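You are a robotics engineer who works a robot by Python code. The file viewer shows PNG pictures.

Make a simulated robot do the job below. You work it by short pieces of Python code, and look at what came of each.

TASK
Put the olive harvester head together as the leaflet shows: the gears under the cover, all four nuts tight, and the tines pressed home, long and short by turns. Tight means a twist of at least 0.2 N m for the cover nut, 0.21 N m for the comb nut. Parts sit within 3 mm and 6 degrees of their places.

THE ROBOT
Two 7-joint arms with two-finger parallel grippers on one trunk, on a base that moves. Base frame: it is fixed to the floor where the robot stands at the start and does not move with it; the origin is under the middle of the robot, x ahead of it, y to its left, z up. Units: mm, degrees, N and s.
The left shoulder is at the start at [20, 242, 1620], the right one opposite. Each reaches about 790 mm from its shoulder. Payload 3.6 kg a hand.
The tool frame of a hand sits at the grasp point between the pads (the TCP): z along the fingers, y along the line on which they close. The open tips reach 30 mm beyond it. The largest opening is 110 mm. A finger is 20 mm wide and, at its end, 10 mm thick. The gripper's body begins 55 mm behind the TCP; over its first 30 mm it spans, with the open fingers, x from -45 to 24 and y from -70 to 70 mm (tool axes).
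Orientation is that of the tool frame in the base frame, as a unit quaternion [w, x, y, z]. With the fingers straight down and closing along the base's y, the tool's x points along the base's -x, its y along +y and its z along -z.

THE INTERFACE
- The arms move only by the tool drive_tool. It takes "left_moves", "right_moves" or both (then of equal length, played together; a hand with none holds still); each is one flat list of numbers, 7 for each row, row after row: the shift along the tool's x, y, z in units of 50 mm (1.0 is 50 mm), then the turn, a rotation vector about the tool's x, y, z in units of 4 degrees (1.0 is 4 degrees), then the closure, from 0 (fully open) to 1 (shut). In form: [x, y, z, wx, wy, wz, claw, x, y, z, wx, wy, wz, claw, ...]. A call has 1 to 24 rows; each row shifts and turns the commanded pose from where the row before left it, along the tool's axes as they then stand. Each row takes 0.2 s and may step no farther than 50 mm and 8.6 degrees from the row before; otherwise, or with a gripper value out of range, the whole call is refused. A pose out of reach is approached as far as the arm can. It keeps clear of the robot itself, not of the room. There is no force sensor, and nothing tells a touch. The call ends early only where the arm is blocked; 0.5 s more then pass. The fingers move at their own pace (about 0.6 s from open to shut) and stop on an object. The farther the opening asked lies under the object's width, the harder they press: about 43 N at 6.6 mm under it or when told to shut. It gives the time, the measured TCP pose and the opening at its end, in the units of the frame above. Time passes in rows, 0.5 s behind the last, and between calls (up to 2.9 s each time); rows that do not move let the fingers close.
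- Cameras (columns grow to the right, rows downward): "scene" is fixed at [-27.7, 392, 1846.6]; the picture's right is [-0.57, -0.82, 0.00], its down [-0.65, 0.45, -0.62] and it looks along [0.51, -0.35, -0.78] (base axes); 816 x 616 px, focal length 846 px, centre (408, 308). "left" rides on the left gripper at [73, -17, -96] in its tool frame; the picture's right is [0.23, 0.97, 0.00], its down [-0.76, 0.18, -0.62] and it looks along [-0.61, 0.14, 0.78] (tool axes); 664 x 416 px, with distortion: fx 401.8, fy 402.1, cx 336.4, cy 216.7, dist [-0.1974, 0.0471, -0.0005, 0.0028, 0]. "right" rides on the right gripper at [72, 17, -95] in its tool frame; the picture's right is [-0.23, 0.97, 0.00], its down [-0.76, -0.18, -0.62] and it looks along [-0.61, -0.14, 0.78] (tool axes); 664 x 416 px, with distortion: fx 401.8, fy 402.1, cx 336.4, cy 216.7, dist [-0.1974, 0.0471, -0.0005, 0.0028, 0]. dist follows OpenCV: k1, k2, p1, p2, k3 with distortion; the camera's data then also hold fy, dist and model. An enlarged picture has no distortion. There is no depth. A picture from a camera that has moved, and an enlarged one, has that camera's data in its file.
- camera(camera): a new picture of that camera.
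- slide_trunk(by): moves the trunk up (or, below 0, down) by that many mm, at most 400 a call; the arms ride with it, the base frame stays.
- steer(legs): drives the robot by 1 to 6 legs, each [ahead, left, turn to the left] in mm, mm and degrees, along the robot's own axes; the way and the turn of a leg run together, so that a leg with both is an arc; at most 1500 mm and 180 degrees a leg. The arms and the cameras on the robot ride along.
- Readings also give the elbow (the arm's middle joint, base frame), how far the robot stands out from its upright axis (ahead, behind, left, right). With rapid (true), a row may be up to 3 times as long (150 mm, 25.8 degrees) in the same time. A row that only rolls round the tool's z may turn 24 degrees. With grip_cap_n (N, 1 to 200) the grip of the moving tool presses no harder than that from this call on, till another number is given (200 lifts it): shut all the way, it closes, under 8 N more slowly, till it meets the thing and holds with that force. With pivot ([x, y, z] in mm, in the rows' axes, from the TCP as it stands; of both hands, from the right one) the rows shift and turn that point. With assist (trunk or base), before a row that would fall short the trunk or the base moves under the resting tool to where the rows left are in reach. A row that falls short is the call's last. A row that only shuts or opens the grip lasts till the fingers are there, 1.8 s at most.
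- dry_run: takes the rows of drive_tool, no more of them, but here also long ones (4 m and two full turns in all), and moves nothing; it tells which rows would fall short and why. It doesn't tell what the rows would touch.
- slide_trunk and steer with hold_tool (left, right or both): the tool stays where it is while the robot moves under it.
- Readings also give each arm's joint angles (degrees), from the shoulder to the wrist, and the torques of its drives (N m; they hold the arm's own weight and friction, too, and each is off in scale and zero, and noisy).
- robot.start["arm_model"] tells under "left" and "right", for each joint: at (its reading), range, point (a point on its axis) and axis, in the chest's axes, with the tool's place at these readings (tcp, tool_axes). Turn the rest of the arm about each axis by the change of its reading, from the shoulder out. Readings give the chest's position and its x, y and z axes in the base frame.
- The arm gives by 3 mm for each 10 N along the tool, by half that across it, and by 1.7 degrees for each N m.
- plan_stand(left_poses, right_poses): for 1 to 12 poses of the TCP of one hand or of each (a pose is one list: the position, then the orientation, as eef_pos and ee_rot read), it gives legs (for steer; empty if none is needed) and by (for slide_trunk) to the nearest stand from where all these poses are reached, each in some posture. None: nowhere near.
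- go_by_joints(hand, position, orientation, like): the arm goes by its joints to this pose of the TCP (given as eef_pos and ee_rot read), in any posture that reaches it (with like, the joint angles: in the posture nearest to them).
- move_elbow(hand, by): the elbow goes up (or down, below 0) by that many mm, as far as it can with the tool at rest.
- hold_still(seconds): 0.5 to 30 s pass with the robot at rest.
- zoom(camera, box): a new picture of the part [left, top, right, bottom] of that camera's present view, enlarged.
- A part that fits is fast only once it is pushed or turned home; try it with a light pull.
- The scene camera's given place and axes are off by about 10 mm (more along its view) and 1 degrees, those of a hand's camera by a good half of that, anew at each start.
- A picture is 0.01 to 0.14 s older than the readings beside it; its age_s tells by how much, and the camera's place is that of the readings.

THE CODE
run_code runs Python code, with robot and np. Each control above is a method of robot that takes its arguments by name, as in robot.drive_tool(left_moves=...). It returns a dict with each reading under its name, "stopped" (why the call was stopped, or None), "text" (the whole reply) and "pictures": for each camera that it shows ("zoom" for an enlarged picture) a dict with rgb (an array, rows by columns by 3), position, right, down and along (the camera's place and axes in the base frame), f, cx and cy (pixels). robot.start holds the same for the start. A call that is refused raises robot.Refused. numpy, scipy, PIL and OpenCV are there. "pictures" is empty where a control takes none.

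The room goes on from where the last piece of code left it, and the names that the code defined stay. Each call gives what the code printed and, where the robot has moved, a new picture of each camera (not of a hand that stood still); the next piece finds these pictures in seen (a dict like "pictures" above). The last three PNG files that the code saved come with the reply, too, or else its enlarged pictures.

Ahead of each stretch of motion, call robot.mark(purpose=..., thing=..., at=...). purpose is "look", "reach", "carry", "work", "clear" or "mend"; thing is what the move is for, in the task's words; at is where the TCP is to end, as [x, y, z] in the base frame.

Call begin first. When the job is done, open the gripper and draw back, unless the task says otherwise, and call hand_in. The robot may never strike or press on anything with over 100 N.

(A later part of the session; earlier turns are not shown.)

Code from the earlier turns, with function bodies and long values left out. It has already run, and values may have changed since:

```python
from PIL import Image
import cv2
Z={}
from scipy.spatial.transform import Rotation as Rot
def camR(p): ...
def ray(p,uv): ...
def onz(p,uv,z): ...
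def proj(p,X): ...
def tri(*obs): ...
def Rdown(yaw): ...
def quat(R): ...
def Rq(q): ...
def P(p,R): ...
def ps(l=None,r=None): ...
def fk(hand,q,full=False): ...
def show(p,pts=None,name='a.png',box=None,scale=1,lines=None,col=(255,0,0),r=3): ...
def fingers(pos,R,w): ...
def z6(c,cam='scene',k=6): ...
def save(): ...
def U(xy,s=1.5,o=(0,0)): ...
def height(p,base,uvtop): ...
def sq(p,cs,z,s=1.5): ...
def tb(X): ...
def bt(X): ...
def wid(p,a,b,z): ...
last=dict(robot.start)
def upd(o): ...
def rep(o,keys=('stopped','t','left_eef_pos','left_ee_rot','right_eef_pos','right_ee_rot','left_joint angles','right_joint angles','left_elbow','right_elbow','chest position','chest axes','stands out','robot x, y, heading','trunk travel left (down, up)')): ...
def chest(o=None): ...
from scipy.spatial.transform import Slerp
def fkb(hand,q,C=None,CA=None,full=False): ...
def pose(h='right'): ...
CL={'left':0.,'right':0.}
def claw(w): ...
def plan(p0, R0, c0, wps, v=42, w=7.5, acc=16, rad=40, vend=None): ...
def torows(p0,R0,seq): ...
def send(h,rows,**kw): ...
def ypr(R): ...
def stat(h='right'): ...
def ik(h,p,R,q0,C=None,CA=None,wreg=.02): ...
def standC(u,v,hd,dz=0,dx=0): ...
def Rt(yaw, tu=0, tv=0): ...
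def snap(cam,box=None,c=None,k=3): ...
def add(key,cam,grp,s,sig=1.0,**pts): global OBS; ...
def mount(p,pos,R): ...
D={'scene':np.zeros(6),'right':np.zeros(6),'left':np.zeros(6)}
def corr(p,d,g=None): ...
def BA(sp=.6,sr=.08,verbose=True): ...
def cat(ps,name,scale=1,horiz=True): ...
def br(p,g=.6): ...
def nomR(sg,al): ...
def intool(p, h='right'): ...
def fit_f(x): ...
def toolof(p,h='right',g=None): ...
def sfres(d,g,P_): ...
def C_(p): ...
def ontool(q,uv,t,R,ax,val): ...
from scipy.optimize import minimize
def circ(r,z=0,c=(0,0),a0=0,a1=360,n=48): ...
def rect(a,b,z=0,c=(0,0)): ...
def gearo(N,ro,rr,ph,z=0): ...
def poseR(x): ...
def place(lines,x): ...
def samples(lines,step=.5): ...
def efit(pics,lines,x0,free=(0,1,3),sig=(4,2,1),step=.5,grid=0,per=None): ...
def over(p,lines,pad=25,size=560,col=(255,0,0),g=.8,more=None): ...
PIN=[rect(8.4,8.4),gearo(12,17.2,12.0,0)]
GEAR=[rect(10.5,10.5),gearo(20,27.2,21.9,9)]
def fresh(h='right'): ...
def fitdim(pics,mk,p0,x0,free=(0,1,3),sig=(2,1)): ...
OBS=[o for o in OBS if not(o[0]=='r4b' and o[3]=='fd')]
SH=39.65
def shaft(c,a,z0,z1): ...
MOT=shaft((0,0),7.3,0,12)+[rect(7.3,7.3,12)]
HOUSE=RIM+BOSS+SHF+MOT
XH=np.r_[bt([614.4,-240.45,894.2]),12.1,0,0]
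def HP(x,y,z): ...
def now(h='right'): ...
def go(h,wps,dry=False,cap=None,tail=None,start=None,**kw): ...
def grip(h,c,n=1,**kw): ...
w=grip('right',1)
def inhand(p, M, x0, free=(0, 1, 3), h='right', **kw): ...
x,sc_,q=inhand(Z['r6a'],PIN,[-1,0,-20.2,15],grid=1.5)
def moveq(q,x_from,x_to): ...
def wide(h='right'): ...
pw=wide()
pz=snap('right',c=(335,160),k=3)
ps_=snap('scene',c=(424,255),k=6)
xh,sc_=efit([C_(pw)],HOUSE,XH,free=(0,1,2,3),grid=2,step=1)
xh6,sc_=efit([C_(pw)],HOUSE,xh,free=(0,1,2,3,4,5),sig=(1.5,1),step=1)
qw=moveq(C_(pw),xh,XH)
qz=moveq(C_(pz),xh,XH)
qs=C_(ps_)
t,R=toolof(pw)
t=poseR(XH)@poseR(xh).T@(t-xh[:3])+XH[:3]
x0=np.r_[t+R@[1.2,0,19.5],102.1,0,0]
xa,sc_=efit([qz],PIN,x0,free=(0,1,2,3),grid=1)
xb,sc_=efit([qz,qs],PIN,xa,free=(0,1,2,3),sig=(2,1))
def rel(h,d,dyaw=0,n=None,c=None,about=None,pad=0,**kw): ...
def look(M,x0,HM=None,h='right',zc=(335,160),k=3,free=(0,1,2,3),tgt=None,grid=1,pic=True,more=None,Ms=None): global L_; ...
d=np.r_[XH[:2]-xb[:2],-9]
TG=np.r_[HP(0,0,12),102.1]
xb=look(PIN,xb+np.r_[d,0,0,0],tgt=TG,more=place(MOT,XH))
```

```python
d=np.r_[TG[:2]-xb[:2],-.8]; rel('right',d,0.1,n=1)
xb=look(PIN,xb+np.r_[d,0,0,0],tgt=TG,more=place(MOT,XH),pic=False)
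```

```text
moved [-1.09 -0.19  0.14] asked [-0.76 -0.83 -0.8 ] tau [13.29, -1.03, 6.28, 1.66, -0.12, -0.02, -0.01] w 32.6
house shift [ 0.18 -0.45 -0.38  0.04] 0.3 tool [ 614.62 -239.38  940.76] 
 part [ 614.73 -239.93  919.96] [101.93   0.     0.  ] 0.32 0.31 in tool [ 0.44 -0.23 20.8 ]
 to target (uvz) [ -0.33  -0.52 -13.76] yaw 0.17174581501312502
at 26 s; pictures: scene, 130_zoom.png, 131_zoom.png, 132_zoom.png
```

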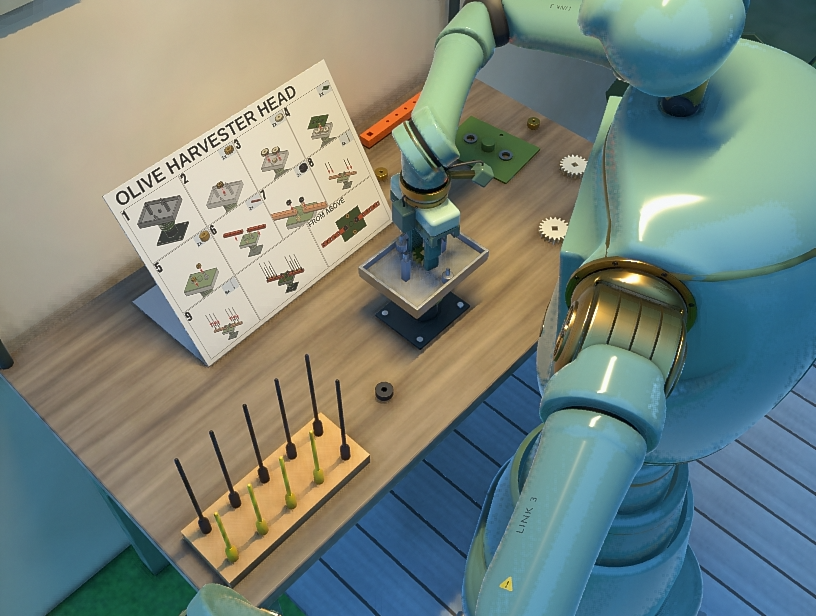

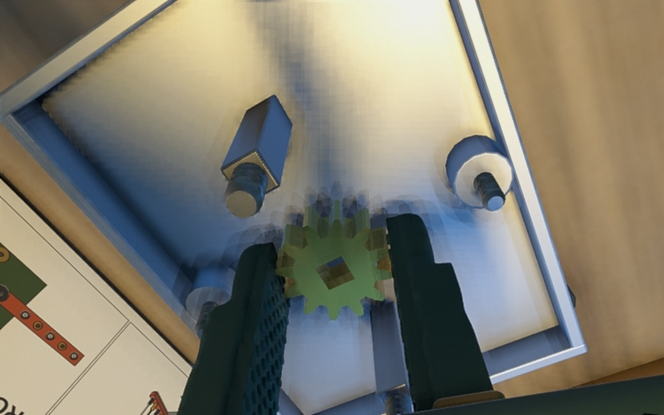

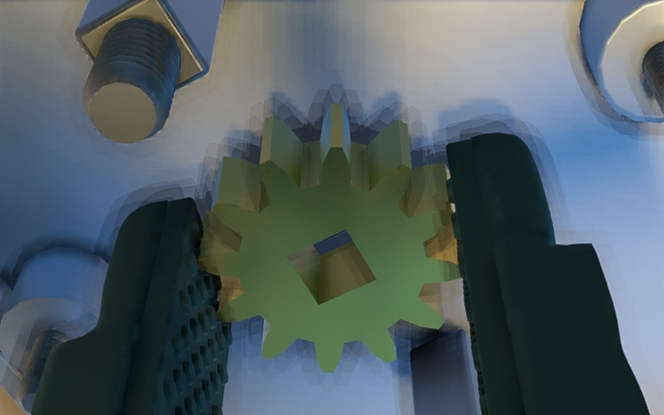

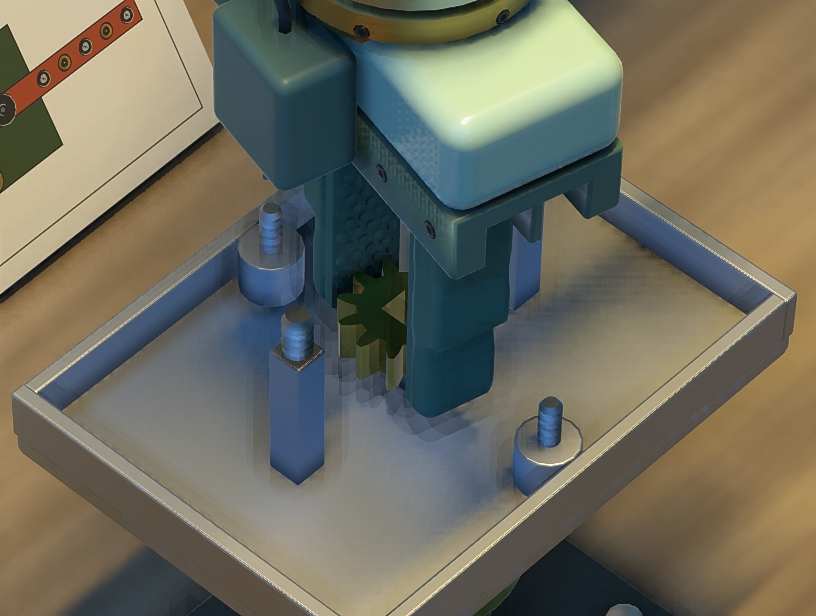

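```python
def blank(): Image.new('RGB',(8,8)).save('a.png')
xb=look(PIN,xb,tgt=TG,pic=False); blank()
```

```text
house shift [ 0.19 -0.41 -0.31  0.02] 0.3 tool [ 614.6  -239.41  940.69] 
 part [ 614.74 -239.97  919.89] [101.89   0.     0.  ] 0.33 0.31 in tool [ 0.43 -0.26 20.8 ]
 to target (uvz) [ -0.34  -0.48 -13.69] yaw 0.21102732656009948
at 26 s; pictures: a.png
```

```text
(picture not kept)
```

```python
def relp(h,pts,c=None,**kw):  # pts: list of (dx,dy,dz,dyaw) from the present pose, one row each
    p0,R0=now(h); seq=[(p0+np.array(q[:3]),Rot.from_euler('z',q[3] if len(q)>3 else 0,degrees=True).as_matrix()@R0,CL[h] if c is None else c) for q in pts]
    o=send(h,torows(p0,R0,seq),**kw); p1,R1=now(h); print('moved',tb(p1-p0),'asked',tb(np.array(pts[-1][:3],float)),'tau',last[h+'_joint torques'],'w',last[h+'_grip_width']); return o
e=TG[:2]-xb[:2]
relp('right',[(*e,-1,.2),(*e,-3,.2),(*e,-5,.2)])
xb=look(PIN,xb+np.r_[e,-4,0,0,0],tgt=TG,more=place(MOT,XH),grid=2)
```

```text
moved [-0.82 -0.67 -5.17] asked [-0.34 -0.48 -5.  ] tau [13.28, -1.01, 6.32, 1.76, -0.11, 0.0, -0.01] w 32.6
house shift [-0.08 -0.03 -0.33 -0.  ] 0.31 tool [ 613.91 -240.01  936.16] 
 part [ 614.07 -240.58  915.36] [102.56   0.     0.  ] 0.36 0.32 in tool [ 0.43 -0.27 20.8 ]
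 to target (uvz) [ 0.33  0.13 -9.16] yaw -0.45982268131247395
at 27 s; pictures: scene, right, a.png
```

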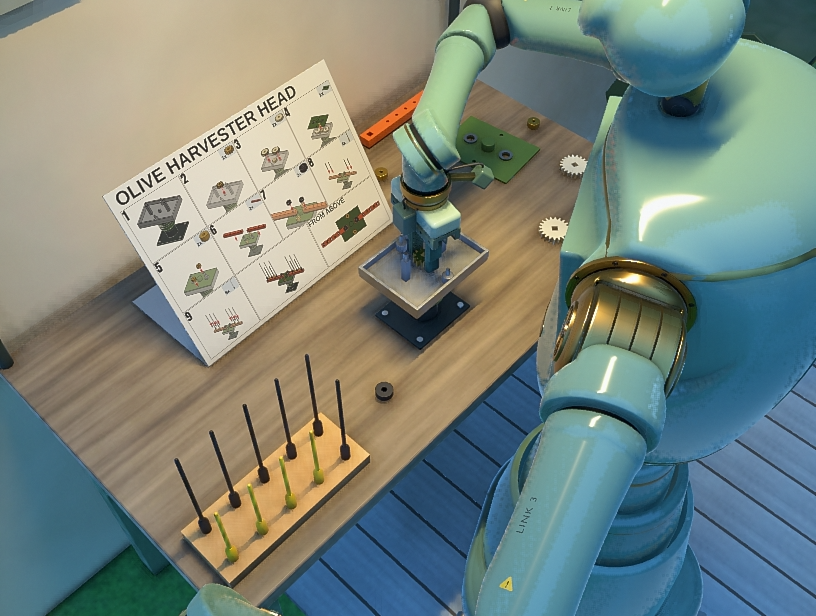

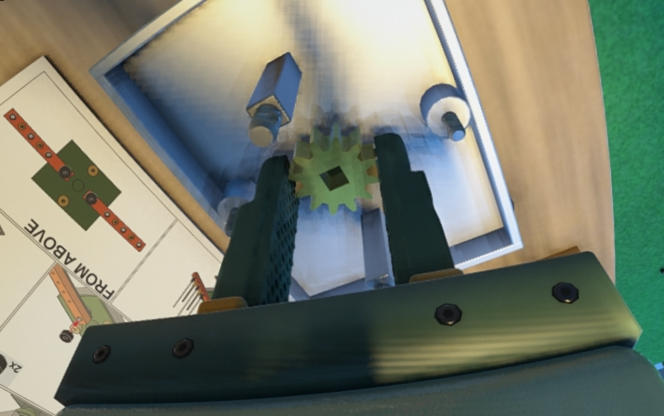

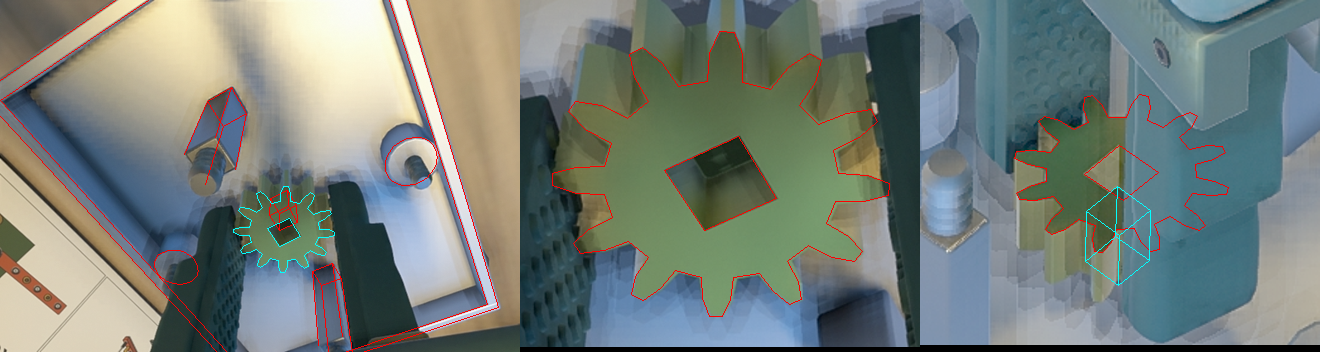

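```python
e=(TG[:2]-xb[:2])*.7
relp('right',[(*e,-4,-.3),(*e,-8,-.3),(*e,-11.5,-.3)])
xb=look(PIN,np.r_[TG,0,0],tgt=TG,more=place(MOT,XH),grid=1)
```

```text
moved [ 0.71 -0.48 -8.65] asked [  0.23   0.09 -11.5 ] tau [11.94, -1.58, 4.57, 1.31, 0.1, 0.11, -0.09] w 32.6
house shift [ 0.65 -2.    0.42  0.1 ] 0.28 tool [ 614.05 -239.71  926.92] 
 part [ 614.23 -240.29  906.14] [101.99   0.     0.  ] 0.36 0.31 in tool [ 0.45 -0.24 20.78]
 to target (uvz) [ 0.17 -0.16  0.06] yaw 0.1073031157262534
at 28 s; pictures: scene, right, a.png
```

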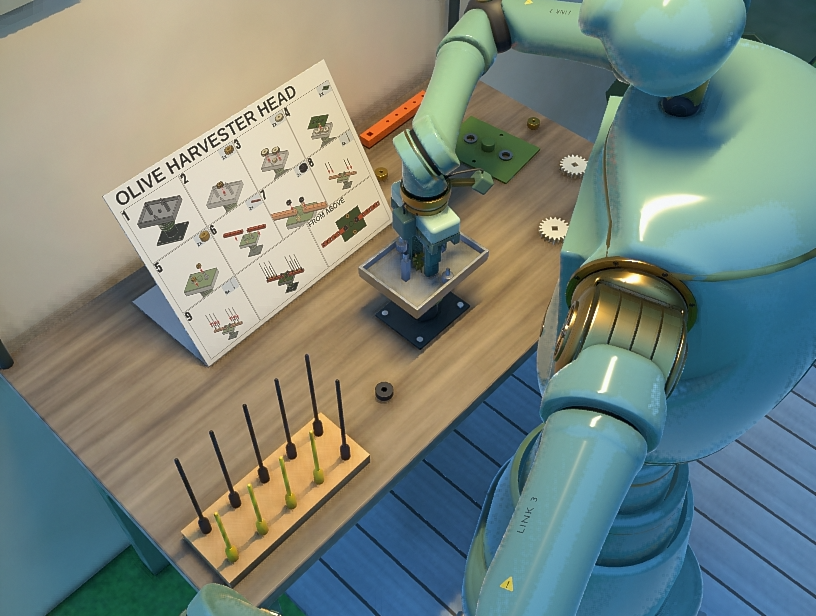

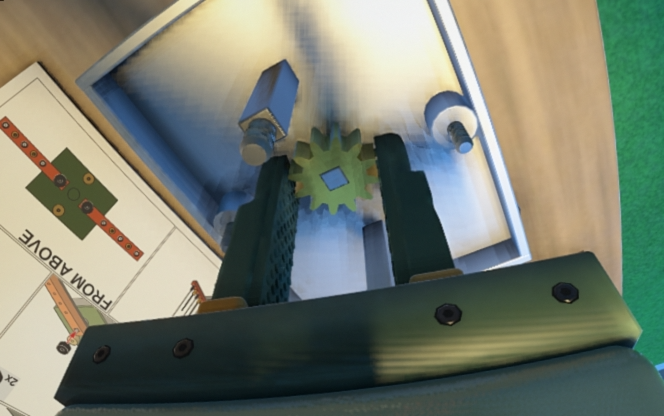

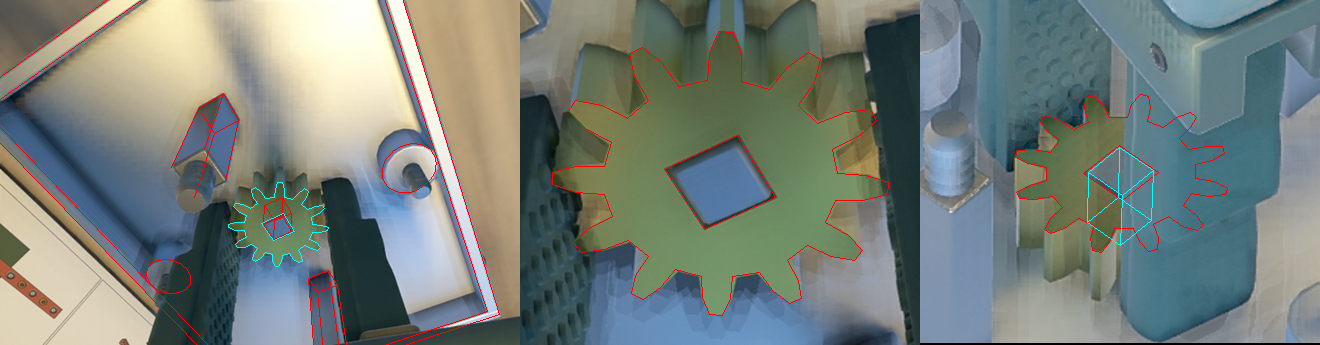

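```python
robot.mark(purpose='clear',thing='small gear',at=list(HP(0,0,100)))
grip('right',claw(44))
p,R=now(); RA=Rdown(56.8)
W=[(np.r_[p[:2],1003],None,claw(46)),([X_gA[0],X_gA[1],995],RA,claw(76)),([X_gA[0],X_gA[1],830],None,None)]
robot.mark(purpose='reach',thing='white gear 1',at=[X_gA[0],X_gA[1],811.3])
def seepart(M,x0,h='right',k=3,zc=(335,150),free=(0,1,3),grid=3,name='a.png'):
    pz=snap(h,c=zc,k=k); x,sc_=efit([C_(pz)],M,x0,free=free,grid=grid); t,R=toolof(pz,h); print('part',x,round(sc_,2),'in tool',R.T@(x[:3]-t),'yaw rel',x[3]-ypr(R)[0])
    over(C_(pz),place(M,x),pad=100,size=450,more=fingers(t,R,last[h+'_grip_width'])).save(name); return x,t,R,pz
if go('right',W,dry=True):
    go('right',W,vend=9,rad=35); x,t,R,pz=seepart(GEAR,X_gA,k=2.5)
```

```text
width 43.8 t 28.5
15 rows: right hand would fall short: row 6, 7, 8, 9, 10 (row 6: joint 4 at its end (1 is at the shoulder); short by 18.0 mm and 2.0 degrees; another posture of the arm reaches the last pose; with assist the robot looks for a place from which the rows are in reach)
at 29 s; pictures: scene, right
```

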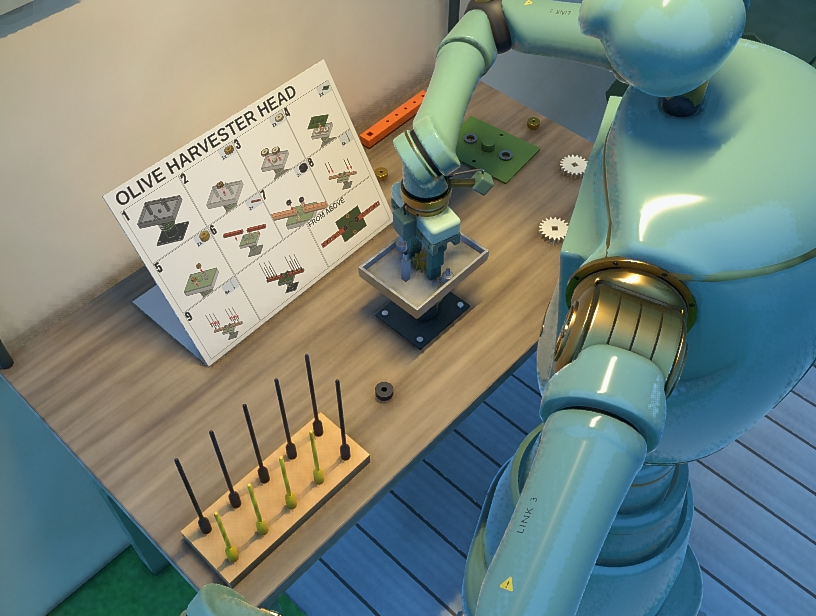

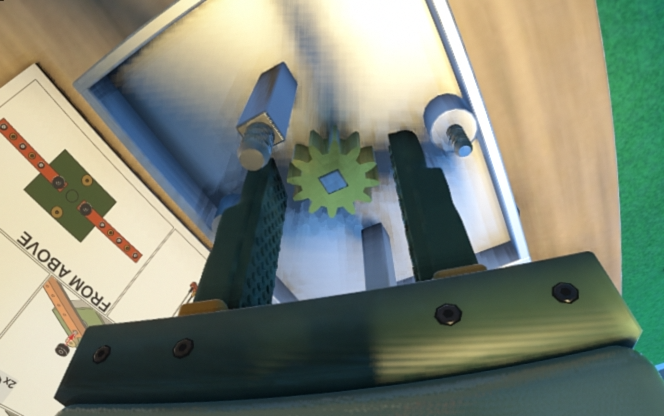

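```python
robot.mark(purpose='clear',thing='small gear',at=list(HP(0,0,103)))
o=upd(robot.slide_trunk(by=70)); stat(); print(last['chest position'],last['chest axes'],'shoulder',tb(fkb('right',last['right_joint angles'],full=True)[2][1]))
W=[(bt([660,-380,985]),Rdown(75),claw(70)),(bt([610,-500,870]),RA,claw(76)),([X_gA[0],X_gA[1],832],None,None)]
robot.mark(purpose='reach',thing='white gear 1',at=[X_gA[0],X_gA[1],811.3])
if go('right',W,dry=True):
    go('right',W,vend=9,rad=50); x,t,R,pz=seepart(GEAR,X_gA,k=2.5)
```

```text
right t 29.9 pos [ 651.  -107.1  992.5] uvz [ 614.51 -240.11  992.5 ] yaw,tilt [87.25 -0.04 -0.16] w 43.8 
  q [92.0, 25.0, -107.7, 116.8, 105.7, -88.7, 68.8] tau [14.52, -0.86, 6.51, 0.95, -0.01, -0.1, 0.01]
[347.3, -242.3, 1286.9] [[0.8033, 0.591, -0.0735], [-0.5926, 0.8055, -0.0002], [0.059, 0.0437, 0.9973]] shoulder [ 407.61 -521.32 1283.7 ]
12 rows: every row is in reach
right t 33.0 pos [ 664.  -397.1  831.6] uvz [ 566.93 -526.48  831.6 ] yaw,tilt [56.82  0.01  0.36] w 75.5 
  q [63.4, 71.3, -124.5, 129.7, 49.2, -63.7, 78.6] tau [5.14, 3.55, 2.2, 3.98, -0.1, 0.06, -0.07]
  cam-derived [ 664.9  -396.15  832.41] [56.91 -0.04  0.37] err [ 1.   -0.84  0.41]
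part [ 665.83 -396.8   791.18   56.8     0.      0.  ] 0.58 in tool [ 0.21 -1.34 41.22] yaw rel -0.10999175079452783
at 33 s; pictures: scene, right, left, a.png
```

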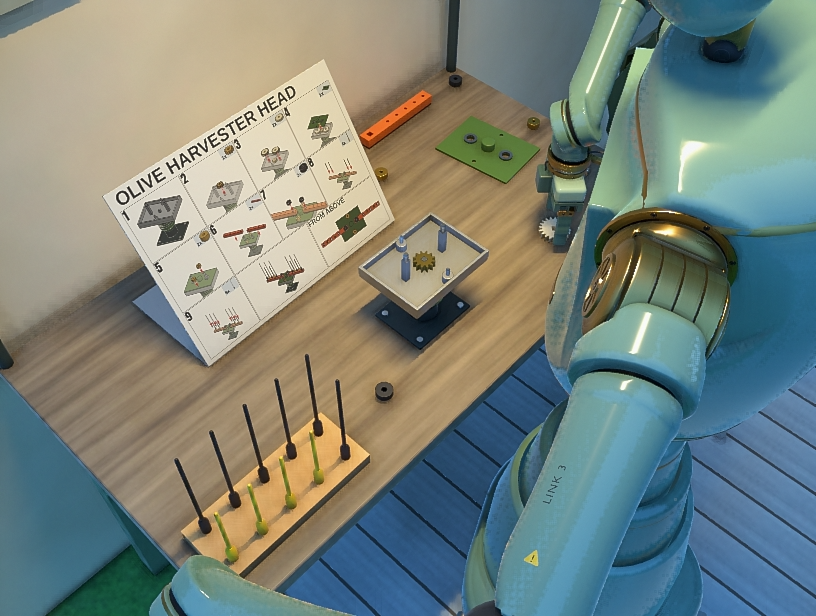

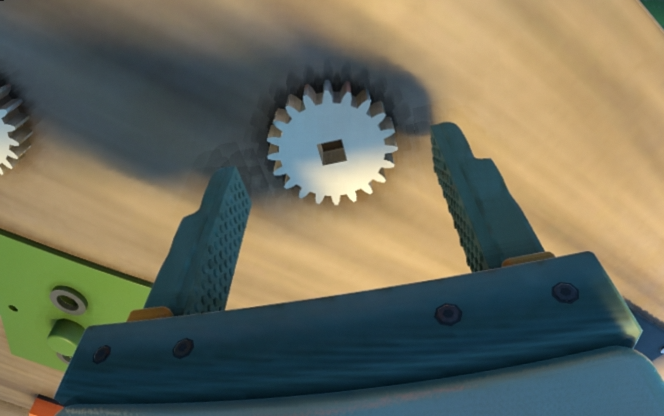

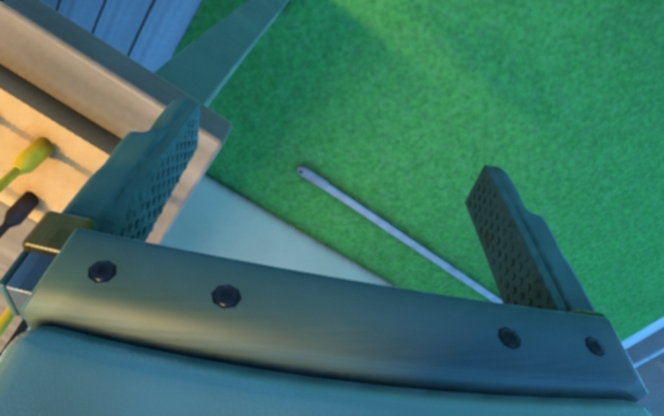

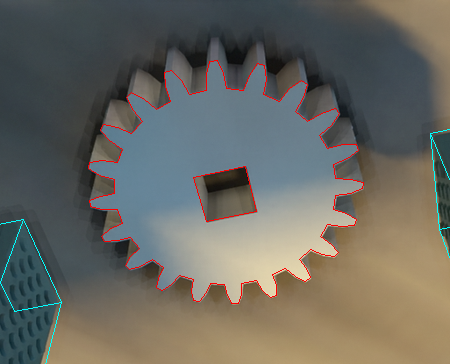

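```python
def down_grip(h,x,t,R,ztool,dyaw=0,c=1,xoff=0,w=None,cap=None):
    d=x[:3]-R@[xoff,0,ztool]-t; p0,R0=now(h); Rz=Rot.from_euler('z',dyaw,degrees=True).as_matrix()@R0; cc=CL[h] if w is None else claw(w)
    n=max(2,int(np.ceil(abs(d[2])/9))); seq=[(p0+d*[min(1,2*k/n),min(1,2*k/n),k/n],Slerp([0,1],Rot.from_matrix([R0,Rz]))(min(1,2*k/n)).as_matrix(),cc) for k in range(1,n+1)]
    seq+=[(p0+d,Rz,cc),(p0+d,Rz,c)]
    o=send(h,torows(p0,R0,seq),**({'grip_cap_n':cap} if cap else {})); stat(h); return last[h+'_grip_width']
w=down_grip('right',x,t,R,20.4,-.1,w=68)
pz=snap('right',c=(335,170),k=2.5); xi,sc_,q=inhand(pz,GEAR,[0,0,-20.4,0],grid=1.5); print(xi,sc_); over(q,place(GEAR,xi),size=450).save('a.png')
if 50<w<56 and abs(xi[3])<3:
    Rg=Rdown(102.1-xi[3]); tgt=HP(0,-SH,54.4+12+5+20.4)-Rg@[-xi[0],xi[1],0]; p,_=now()
    W=[(p+[3,3,45],None,None),(bt([665,-410,990]),Rdown(85),None),(tgt+[0,0,20],Rg,None),(tgt,None,None)]
    robot.mark(purpose='carry',thing='white gear 1',at=list(HP(0,-SH,32.4)))
    if go('right',W,dry=True):
        go('right',W,vend=7,rad=35); TG=np.r_[HP(0,-SH,12),102.1]; p,R=now()
        xb=look(GEAR,np.r_[p+R@[-xi[0],xi[1],20.4],102.1,0,0],k=2.5,zc=(335,170),tgt=TG,grid=2.5)
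```

```text
right t 34.9 pos [ 664.9 -396.6  810.3] uvz [ 567.91 -526.17  810.3 ] yaw,tilt [56.82 -0.1   0.33] w 52.7 
  q [60.7, 68.6, -124.2, 125.6, 46.7, -61.0, 79.3] tau [5.69, 3.05, 2.27, 3.61, -0.1, -0.02, -0.02]
[  0.5   -0.26 -20.4   -0.16   0.     0.  ] 0.4716703155424668
12 rows: every row is in reach
right t 38.0 pos [ 659.3 -146.1  985.2] uvz [ 614.52 -279.98  985.2 ] yaw,tilt [102.02  -0.02  -0.16] w 52.7 
  q [91.1, 32.0, -109.3, 123.1, 102.0, -88.3, 53.6] tau [13.71, -0.77, 6.04, 1.33, -0.15, 0.05, 0.01]
  cam-derived [ 660.44 -146.16  986.43] [102.14  -0.05  -0.2 ] err [1.31 0.6  0.43]
house shift [1.11 0.11 0.69 0.19] 0.36 tool [ 614.38 -280.15  985.75] 
 part [ 614.65 -279.42  962.75] [101.64   0.     0.  ] 0.53 0.42 in tool [-0.82 -0.29 22.99]
 to target (uvz) [ -0.18  -0.68 -56.55] yaw 0.4616049595831129
at 38 s; pictures: scene, right, a.png
```

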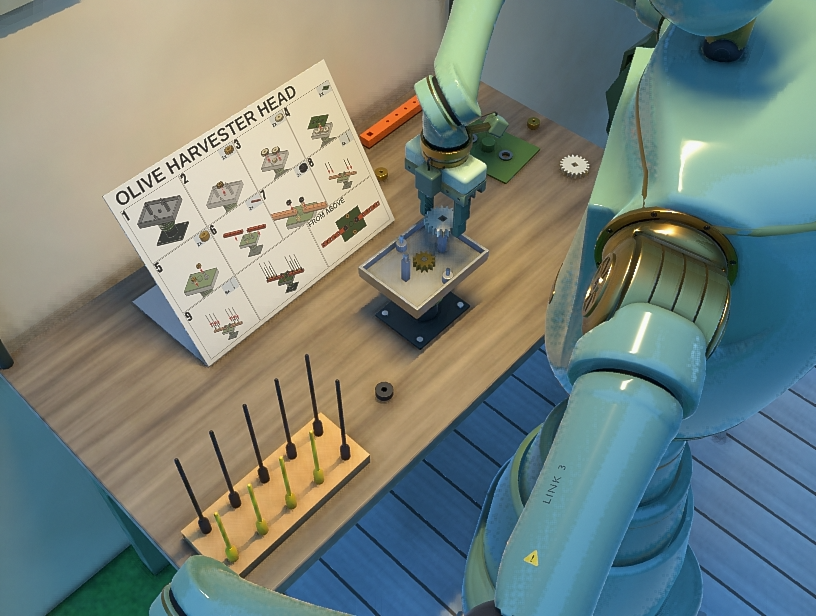

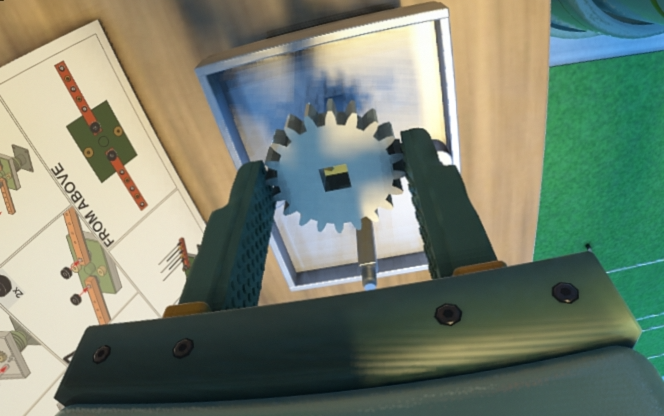

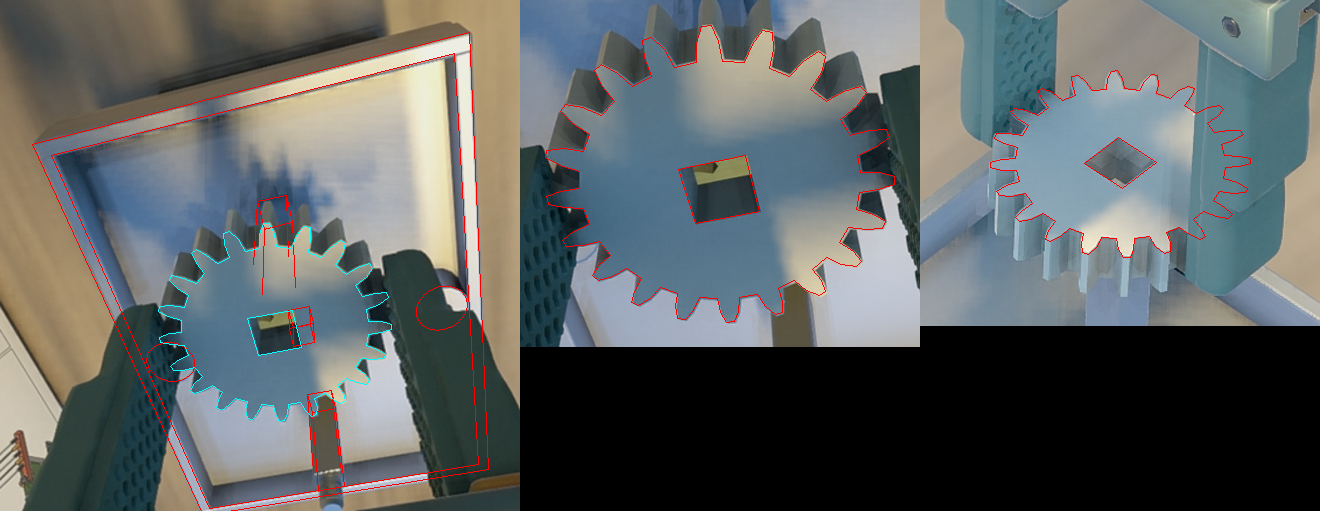

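```python
x6,s6=efit([L_['qz'],L_['qs']],GEAR,xb,free=range(6),sig=(1.5,1)); print('6dof',tb(x6[:3]),x6[3:],s6)
e=TG[:2]-xb[:2]; dy=TG[3]-xb[3]
relp('right',[(*e,-2,dy),(*e,-7,dy),(*e,-12,dy)])
xb=look(GEAR,xb+np.r_[e,-12,dy,0,0],k=2.5,zc=(335,170),tgt=TG,grid=1.5)
```

```text
6dof [ 614.66 -279.37  962.66] [101.7    1.11   0.15] 0.45278551762158203
moved [ -0.36  -0.67 -12.26] asked [ -0.18  -0.68 -12.  ] tau [13.42, -0.78, 5.96, 1.5, -0.16, 0.01, 0.01] w 52.7
house shift [ 1.52 -0.1  -1.34  0.14] 0.34 tool [ 613.89 -280.51  975.05] 
 part [ 614.29 -279.43  951.73] [102.22   0.     0.  ] 0.38 0.43 in tool [-1.   -0.3  23.33]
 to target (uvz) [  0.18  -0.67 -45.53] yaw -0.11786771841504162
at 39 s; pictures: scene, right, a.png
```

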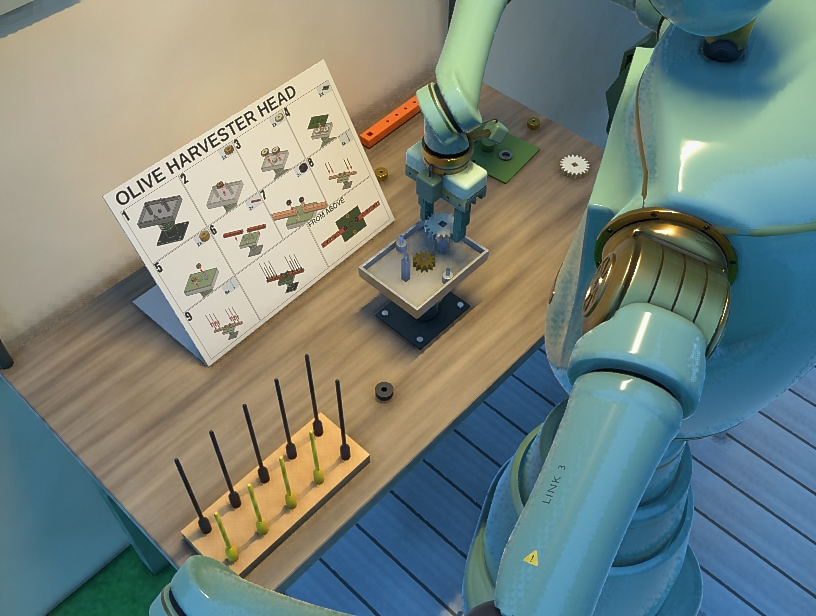

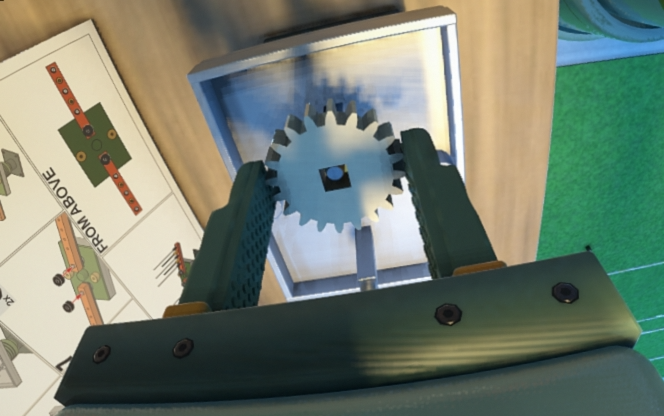

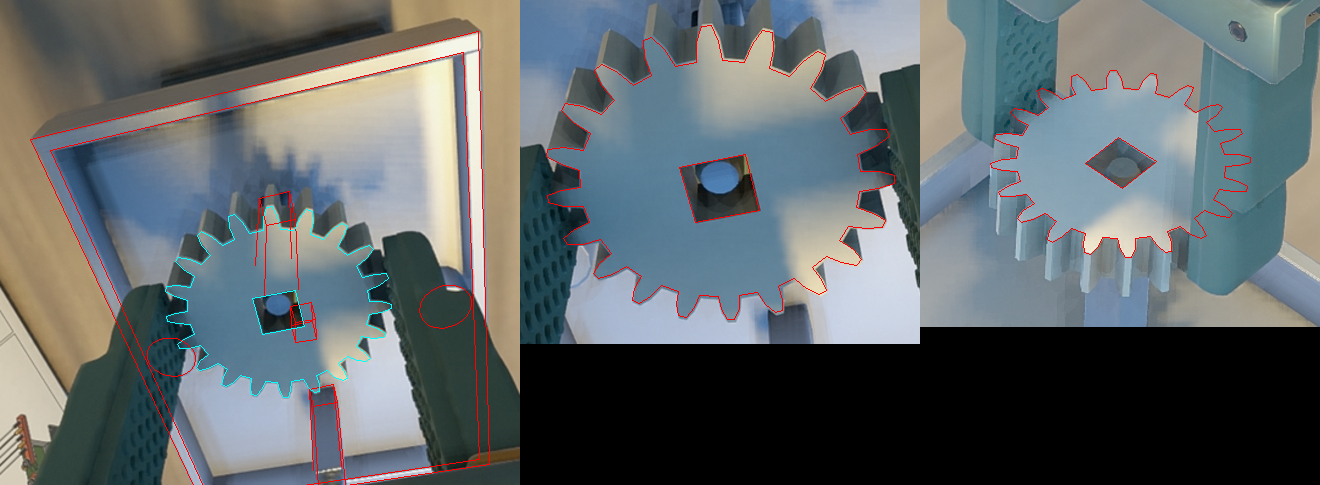

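```python
TIP=[circ(3.05)]
xt,s_=efit([L_['qz'],L_['qs']],TIP,np.r_[HP(0,-SH,54.4),0],free=(0,1,2),sig=(3,2,1),step=.2); print('tip',tb(xt[:3]),s_,'tip-gear',tb(xt[:3]-xb[:3]))
cat([over(L_[k],place(TIP+[rect(10.5,10.5)],xt)[:1],pad=45,size=420,more=place(GEAR[:1],xb)) for k in ('qz','qs')],'a.png')
```

```text
tip [ 614.41 -279.35  948.26] 0.5149974328965414 tip-gear [ 0.12  0.08 -3.46]
at 39 s; pictures: a.png
```

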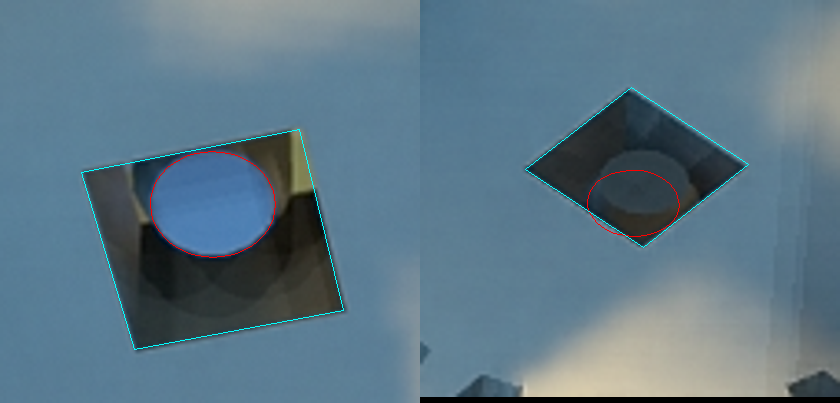

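```python
oR=[o for o in OBS if o[0]=='h6' and o[3]=='shR'][0]
X,e_=tri((L_['qz'],proj(L_['qz'],xt[:3])),(C_(Z['h6']),oR[4])); print(tb(X),e_,'tip-gear',tb(X-xb[:3])); blank()
```

```text
[ 614.26 -279.95  949.21] [0.01 0.01] tip-gear [-0.03 -0.52 -2.52]
at 39 s; pictures: a.png
```

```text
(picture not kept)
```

```python
e=bt([.05,-.55,0])[:2]; z0=xb[2]
relp('right',[(*e,-1.5),(*e,-4.5),(*e,-7.5)])
xb=look(GEAR,xb+np.r_[e,-7,0,0,0],k=2.5,zc=(335,170),tgt=TG,grid=2,pic=False)
if z0-xb[2]>6.0:
    dz=(XH[2]+12+12+1.5)-xb[2]; e=(TG[:2]-xb[:2])*.5
    relp('right',[(*e,dz*f) for f in (.2,.5,.8,1)])
    xb=look(GEAR,xb+np.r_[e,dz,0,0,0],k=2.5,zc=(335,170),tgt=TG,grid=2)
else: blank()
```

```text
moved [-0.67 -1.27 -7.06] asked [ 0.05 -0.55 -7.5 ] tau [13.08, -0.67, 5.85, 1.59, -0.15, 0.0, -0.01] w 52.7
house shift [-0.84  1.05 -7.23 -0.16] 0.27 tool [ 615.08 -283.49  974.11] 
 part [ 615.81 -280.44  947.71] [103.16   0.     0.  ] 0.24 0.21 in tool [-2.99 -0.66 26.41]
 to target (uvz) [ -1.35   0.34 -41.51] yaw -1.0572556543751261
at 40 s; pictures: scene, right, a.png
```

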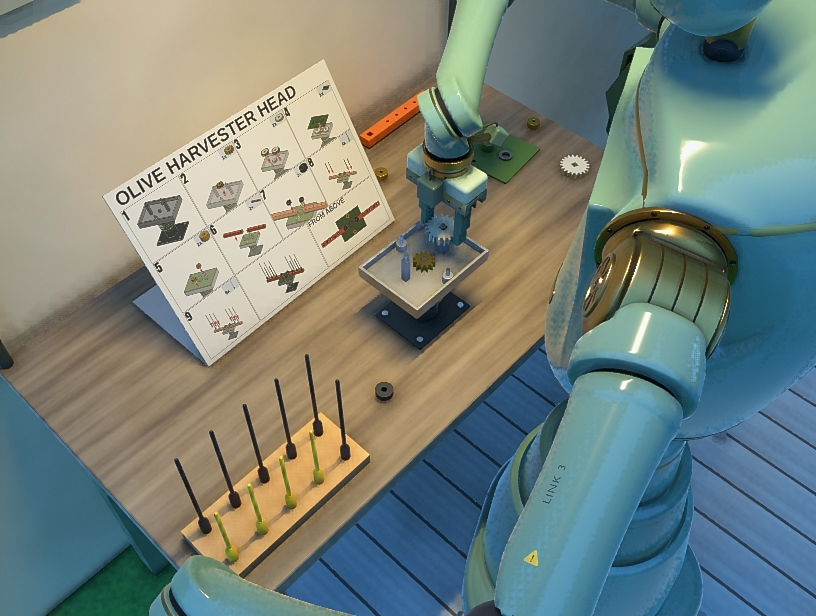

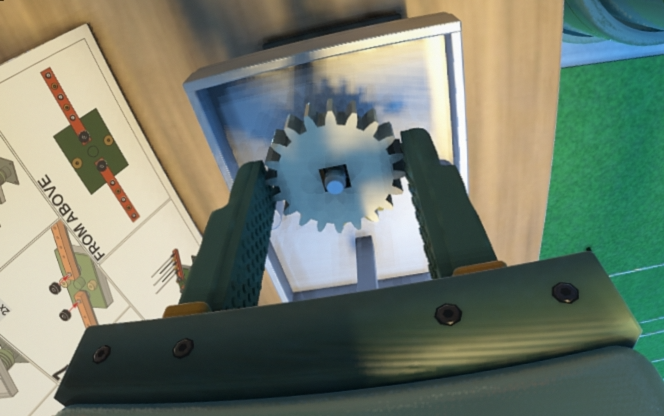

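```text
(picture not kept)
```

```python
def efit(pics,lines,x0,free=(0,1,3),sig=(3,2,1),step=.5,grid=0,per=None,prior=None,gz=0,top=4,g0=.06):
    x=np.array(list(x0)+[0]*(6-len(x0)),float); free=list(free); xp=x.copy()
    SS=[samples(l,step) for l in (per or [lines]*len(pics))]; cands=[x[free]]
    for si,sg in enumerate(sig):
        Gs=[]
        for p in pics:
            I=np.sqrt(p['rgb'].astype(np.float32)/255); I=cv2.GaussianBlur(I,(0,0),sg)
            Gs.append(np.concatenate([cv2.Sobel(I,cv2.CV_32F,1,0),cv2.Sobel(I,cv2.CV_32F,0,1)],2)/8*sg)
        def sc(y):
            xx=x.copy(); xx[free]=y; R=poseR(xx); s_=0
            for p,g,(Ps,Ts) in zip(pics,Gs,SS):
                X=Ps@R.T+xx[:3]; a=proj(p,X); t=proj(p,X+.05*Ts@R.T)-a; t/=np.linalg.norm(t,axis=1,keepdims=True)+1e-12
                H_,W_=g.shape[:2]; ok=(a[:,0]>1)&(a[:,0]<W_-2)&(a[:,1]>1)&(a[:,1]<H_-2); a=np.clip(a,0,[W_-2,H_-2]); i=a.astype(int); f=a-i
                b=(g[i[:,1],i[:,0]]*(1-f[:,:1])+g[i[:,1],i[:,0]+1]*f[:,:1])*(1-f[:,1:])+(g[i[:,1]+1,i[:,0]]*(1-f[:,:1])+g[i[:,1]+1,i[:,0]+1]*f[:,:1])*f[:,1:]
                m=np.linalg.norm(-b[:,:3]*t[:,1:]+b[:,3:]*t[:,:1],axis=1); s_+=(m/(m+g0)*ok).mean()
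            return -s_/len(pics)+(0 if prior is None else .002*(((xx-xp)/prior)**2).sum())
        if si==0 and grid:
            gs=np.linspace(-grid,grid,11); zs=np.linspace(-gz,gz,5) if gz and 2 in free else [0]; y=x[free]
            al=sorted((y+np.r_[a,b,c,np.zeros(9)][:len(y)] for a in gs for b in gs for c in zs),key=sc); cands=al[:top]
        rs=[minimize(sc,y,method='Nelder-Mead',options=dict(initial_simplex=np.vstack([y,y+np.eye(len(y))*.15*sg]),xatol=.01,fatol=2e-5,maxfev=800)) for y in cands]
        rs.sort(key=lambda r:r.fun); cands=[]
        for r in rs:
            if all(np.abs(r.x-c).max()>.15 for c in cands): cands.append(r.x)
    x[free]=rs[0].x; return x,-rs[0].fun
def look(M,x0,HM=None,h='right',zc=(335,160),k=3,free=(0,1,2,3),tgt=None,grid=1.5,pic=True,more=None,Ms=None):
    global L_
    HM=HM or HOUSE
    pw=wide(h); pz=snap(h,c=zc,k=k); ps_=snap('scene',c=proj(C_(Z['s3']),x0[:3]),k=6)
    xh,s1=efit([C_(pw)],HM,XH,free=(0,1,2,3),grid=2.5,gz=2,step=1.5,sig=(1.5,.8),prior=np.array([1.2,1.2,1.2,.2,1,1]),top=6)
    qw=moveq(C_(pw),xh,XH); qz=moveq(C_(pz),xh,XH); qs=C_(ps_)
    t,R=toolof(pw,h); Rr=poseR(XH)@poseR(xh).T; t=Rr@(t-xh[:3])+XH[:3]; R=Rr@R
    xa,s2=efit([qz],M,x0,free=(0,1,3) if 3 in free else (0,1),grid=grid,sig=(4,2))
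    o,d=qz['position'],xa[:3]-qz['position']; best=None
    for dz in (-3,-1.5,0,1.5,3):
        xx=xa.copy(); xx[:3]+=d*dz/d[2]; r=efit([qz,qs],M,xx,free=free,sig=(2,1),per=[M,Ms or M])
        if best is None or r[1]>best[1]: best=r
    xb,s3=best
    print('house shift',(xh-XH)[:4],round(s1,2),'tool',tb(t),'\n part',tb(xb[:3]),xb[3:],round(s2,2),round(s3,2),'in tool',R.T@(xb[:3]-t))
    if tgt is not None: print(' to target (uvz)',tb(tgt[:3]-xb[:3]),'yaw',(tgt[3]-xb[3]) if len(tgt)>3 else '')
    L_=dict(qw=qw,qz=qz,qs=qs,t=t,R=R,x=xb,xh=xh)
    if pic: cat([over(qw,place(HM,XH),size=440,more=place(M,xb)),over(qz,place(M,xb),size=400),over(qs,place(Ms or M,xb),pad=60,size=400,g=.5,more=more)],'a.png')
    else: blank()
    return xb
xb=look(GEAR,np.r_[TG[:2],944.5,102.1,0,0],k=2.5,zc=(335,170),tgt=TG,grid=2)
```

```text
house shift [ 0.51 -0.31 -0.86  0.12] 0.26 tool [ 613.84 -281.87  967.74] 
 part [ 614.23 -280.71  944.21] [102.31   0.     0.  ] 0.58 0.42 in tool [-1.12 -0.3  23.53]
 to target (uvz) [  0.24   0.61 -38.01] yaw -0.2063048646076311
at 40 s; pictures: a.png
```

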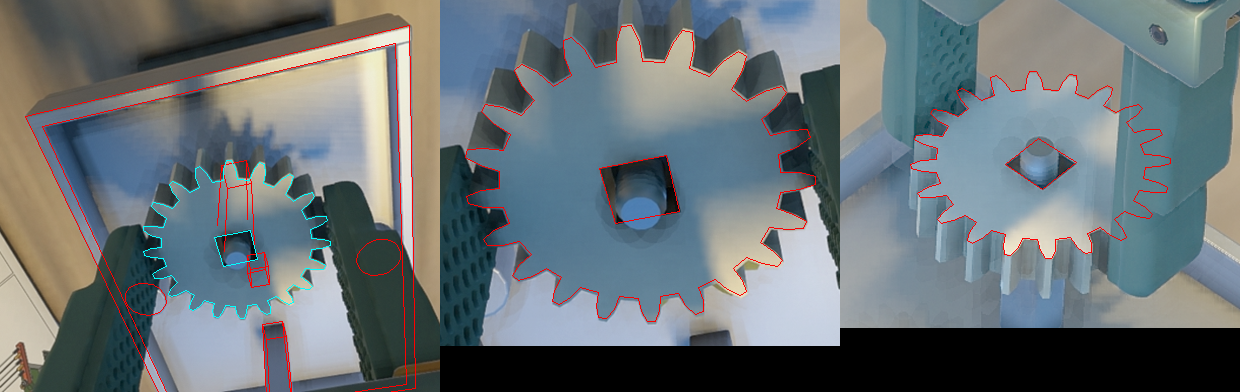

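```python
def seat_gear(xb,TG):
    dz=(XH[2]+12+9)-xb[2]; e=(TG[:2]-xb[:2])*.5
    relp('right',[(*e,dz*f) for f in (.2,.5,.75,.9,1)])
    xb=look(GEAR,np.r_[TG[:2],xb[2]+dz,TG[3],0,0],k=2.5,zc=(335,170),tgt=TG,grid=1.5)
    if xb[2]<XH[2]+22.5:
        dz=TG[2]-xb[2]-2.2; e=(TG[:2]-xb[:2])*.5
        relp('right',[(*e,dz*f) for f in (.4,.75,1)])
        xb=look(GEAR,np.r_[TG,0,0],k=2.5,zc=(335,170),tgt=TG,grid=1.5)
    return xb
xb=seat_gear(xb,TG)
```

```text
moved [ -0.34   0.89 -29.78] asked [  0.12   0.31 -29.01] tau [13.15, -1.56, 6.04, 1.2, -0.35, -0.03, -0.06] w 52.7
house shift [-0.25 -0.16 -1.77  0.07] 0.22 tool [ 614.23 -281.28  938.3 ] 
 part [ 614.61 -280.37  914.98] [102.14   0.     0.  ] 0.46 0.34 in tool [-0.91 -0.31 23.33]
 to target (uvz) [-0.14  0.27 -8.78] yaw -0.044202531031174885
moved [ 1.04  0.46 -8.55] asked [ -0.07   0.14 -10.98] tau [12.09, -1.69, 4.76, 0.65, -0.42, 0.04, -0.07] w 52.7
house shift [ 0.6   0.85 -1.    0.16] 0.21 tool [ 614.41 -281.11  929.44] 
 part [ 614.71 -280.06  905.95] [102.26   0.     0.  ] 0.5 0.39 in tool [-1.14 -0.28 23.49]
 to target (uvz) [-0.24 -0.04  0.25] yaw -0.160225737837294
at 42 s; pictures: scene, right, a.png
```

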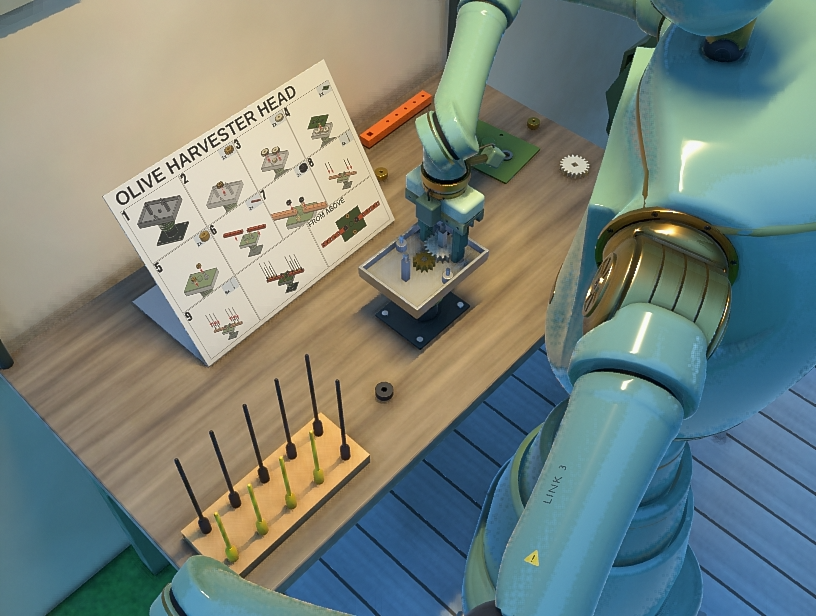

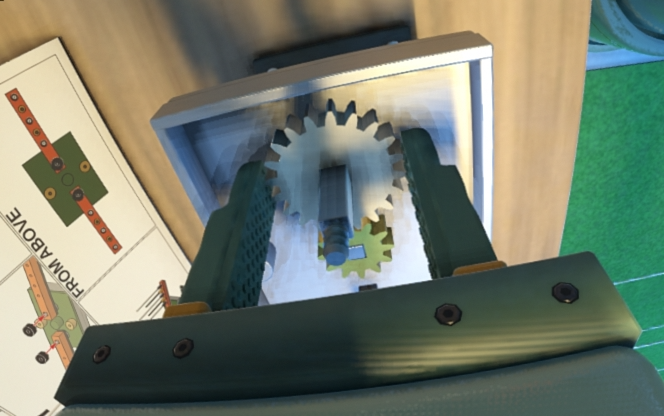

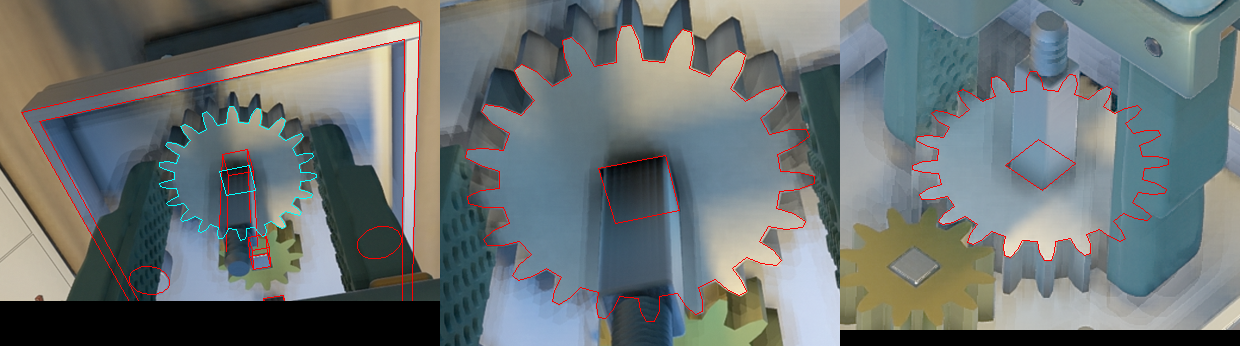

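```python
print('hub',[tb(tri((C_(Z['s1']),(708,153)),(corr(Z[k],D['right']),uv))[0]) for k,uv in (('r0',(74,257)),('r1',(38,311)))])
for z in (500,700,900): print(z,[tb(onz(C_(Z['s1']),uv,z)) for uv in ((606,97),(650,33),(750,35),(760,255))])
robot.mark(purpose='clear',thing='white gear 1',at=list(HP(0,-SH,95)))
grip('right',claw(66))
p,R=now(); RB=Rdown(83.76)
W=[(np.r_[p[:2],1000],None,None),(bt([690,-430,985]),Rdown(92),claw(72)),([X_gB[0],X_gB[1],880],RB,claw(76)),([X_gB[0],X_gB[1],830],None,None)]
robot.mark(purpose='reach',thing='white gear 2',at=[X_gB[0],X_gB[1],811.3])
if go('right',W,dry=True):
    go('right',W,vend=9,rad=30); x,t,R,pz=seepart(GEAR,X_gB,k=2.5)
```

```text
hub [array([ 504.35, -941.61,  735.38]), array([ 496.2 , -922.82,  753.11])]
500 [array([  895.88, -1236.86,   500.  ]), array([  971.55, -1552.79,   500.  ]), array([  767.29, -1734.31,   500.  ]), array([  341.69, -1017.33,   500.  ])]
700 [array([ 770.82, -995.21,  700.  ]), array([  835.25, -1264.23,   700.  ]), array([  661.32, -1418.81,   700.  ]), array([ 298.92, -808.29,  700.  ])]
900 [array([ 645.76, -753.57,  900.  ]), array([ 698.95, -975.68,  900.  ]), array([  555.36, -1103.3 ,   900.  ]), array([ 256.14, -599.24,  900.  ])]
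width 65.8 t 42.9
16 rows: every row is in reach
right t 46.8 pos [ 767.8 -532.3  828.8] uvz [ 640.35 -680.3   828.8 ] yaw,tilt [83.84 -0.06  0.1 ] w 75.7 
  q [69.3, 91.2, -125.7, 110.9, 68.9, -40.8, -0.7] tau [2.57, 3.73, 3.16, 0.72, -0.02, 0.0, -0.07]
  cam-derived [ 768.2  -531.92  828.66] [83.82  0.05  0.02] err [ 1.24  0.45 -1.34]
part [ 768.98 -534.02  791.16   83.71    0.      0.  ] 0.64 in tool [ 2.02 -0.97 37.5 ] yaw rel -0.11036469489151557
at 47 s; pictures: scene, right, a.png
```

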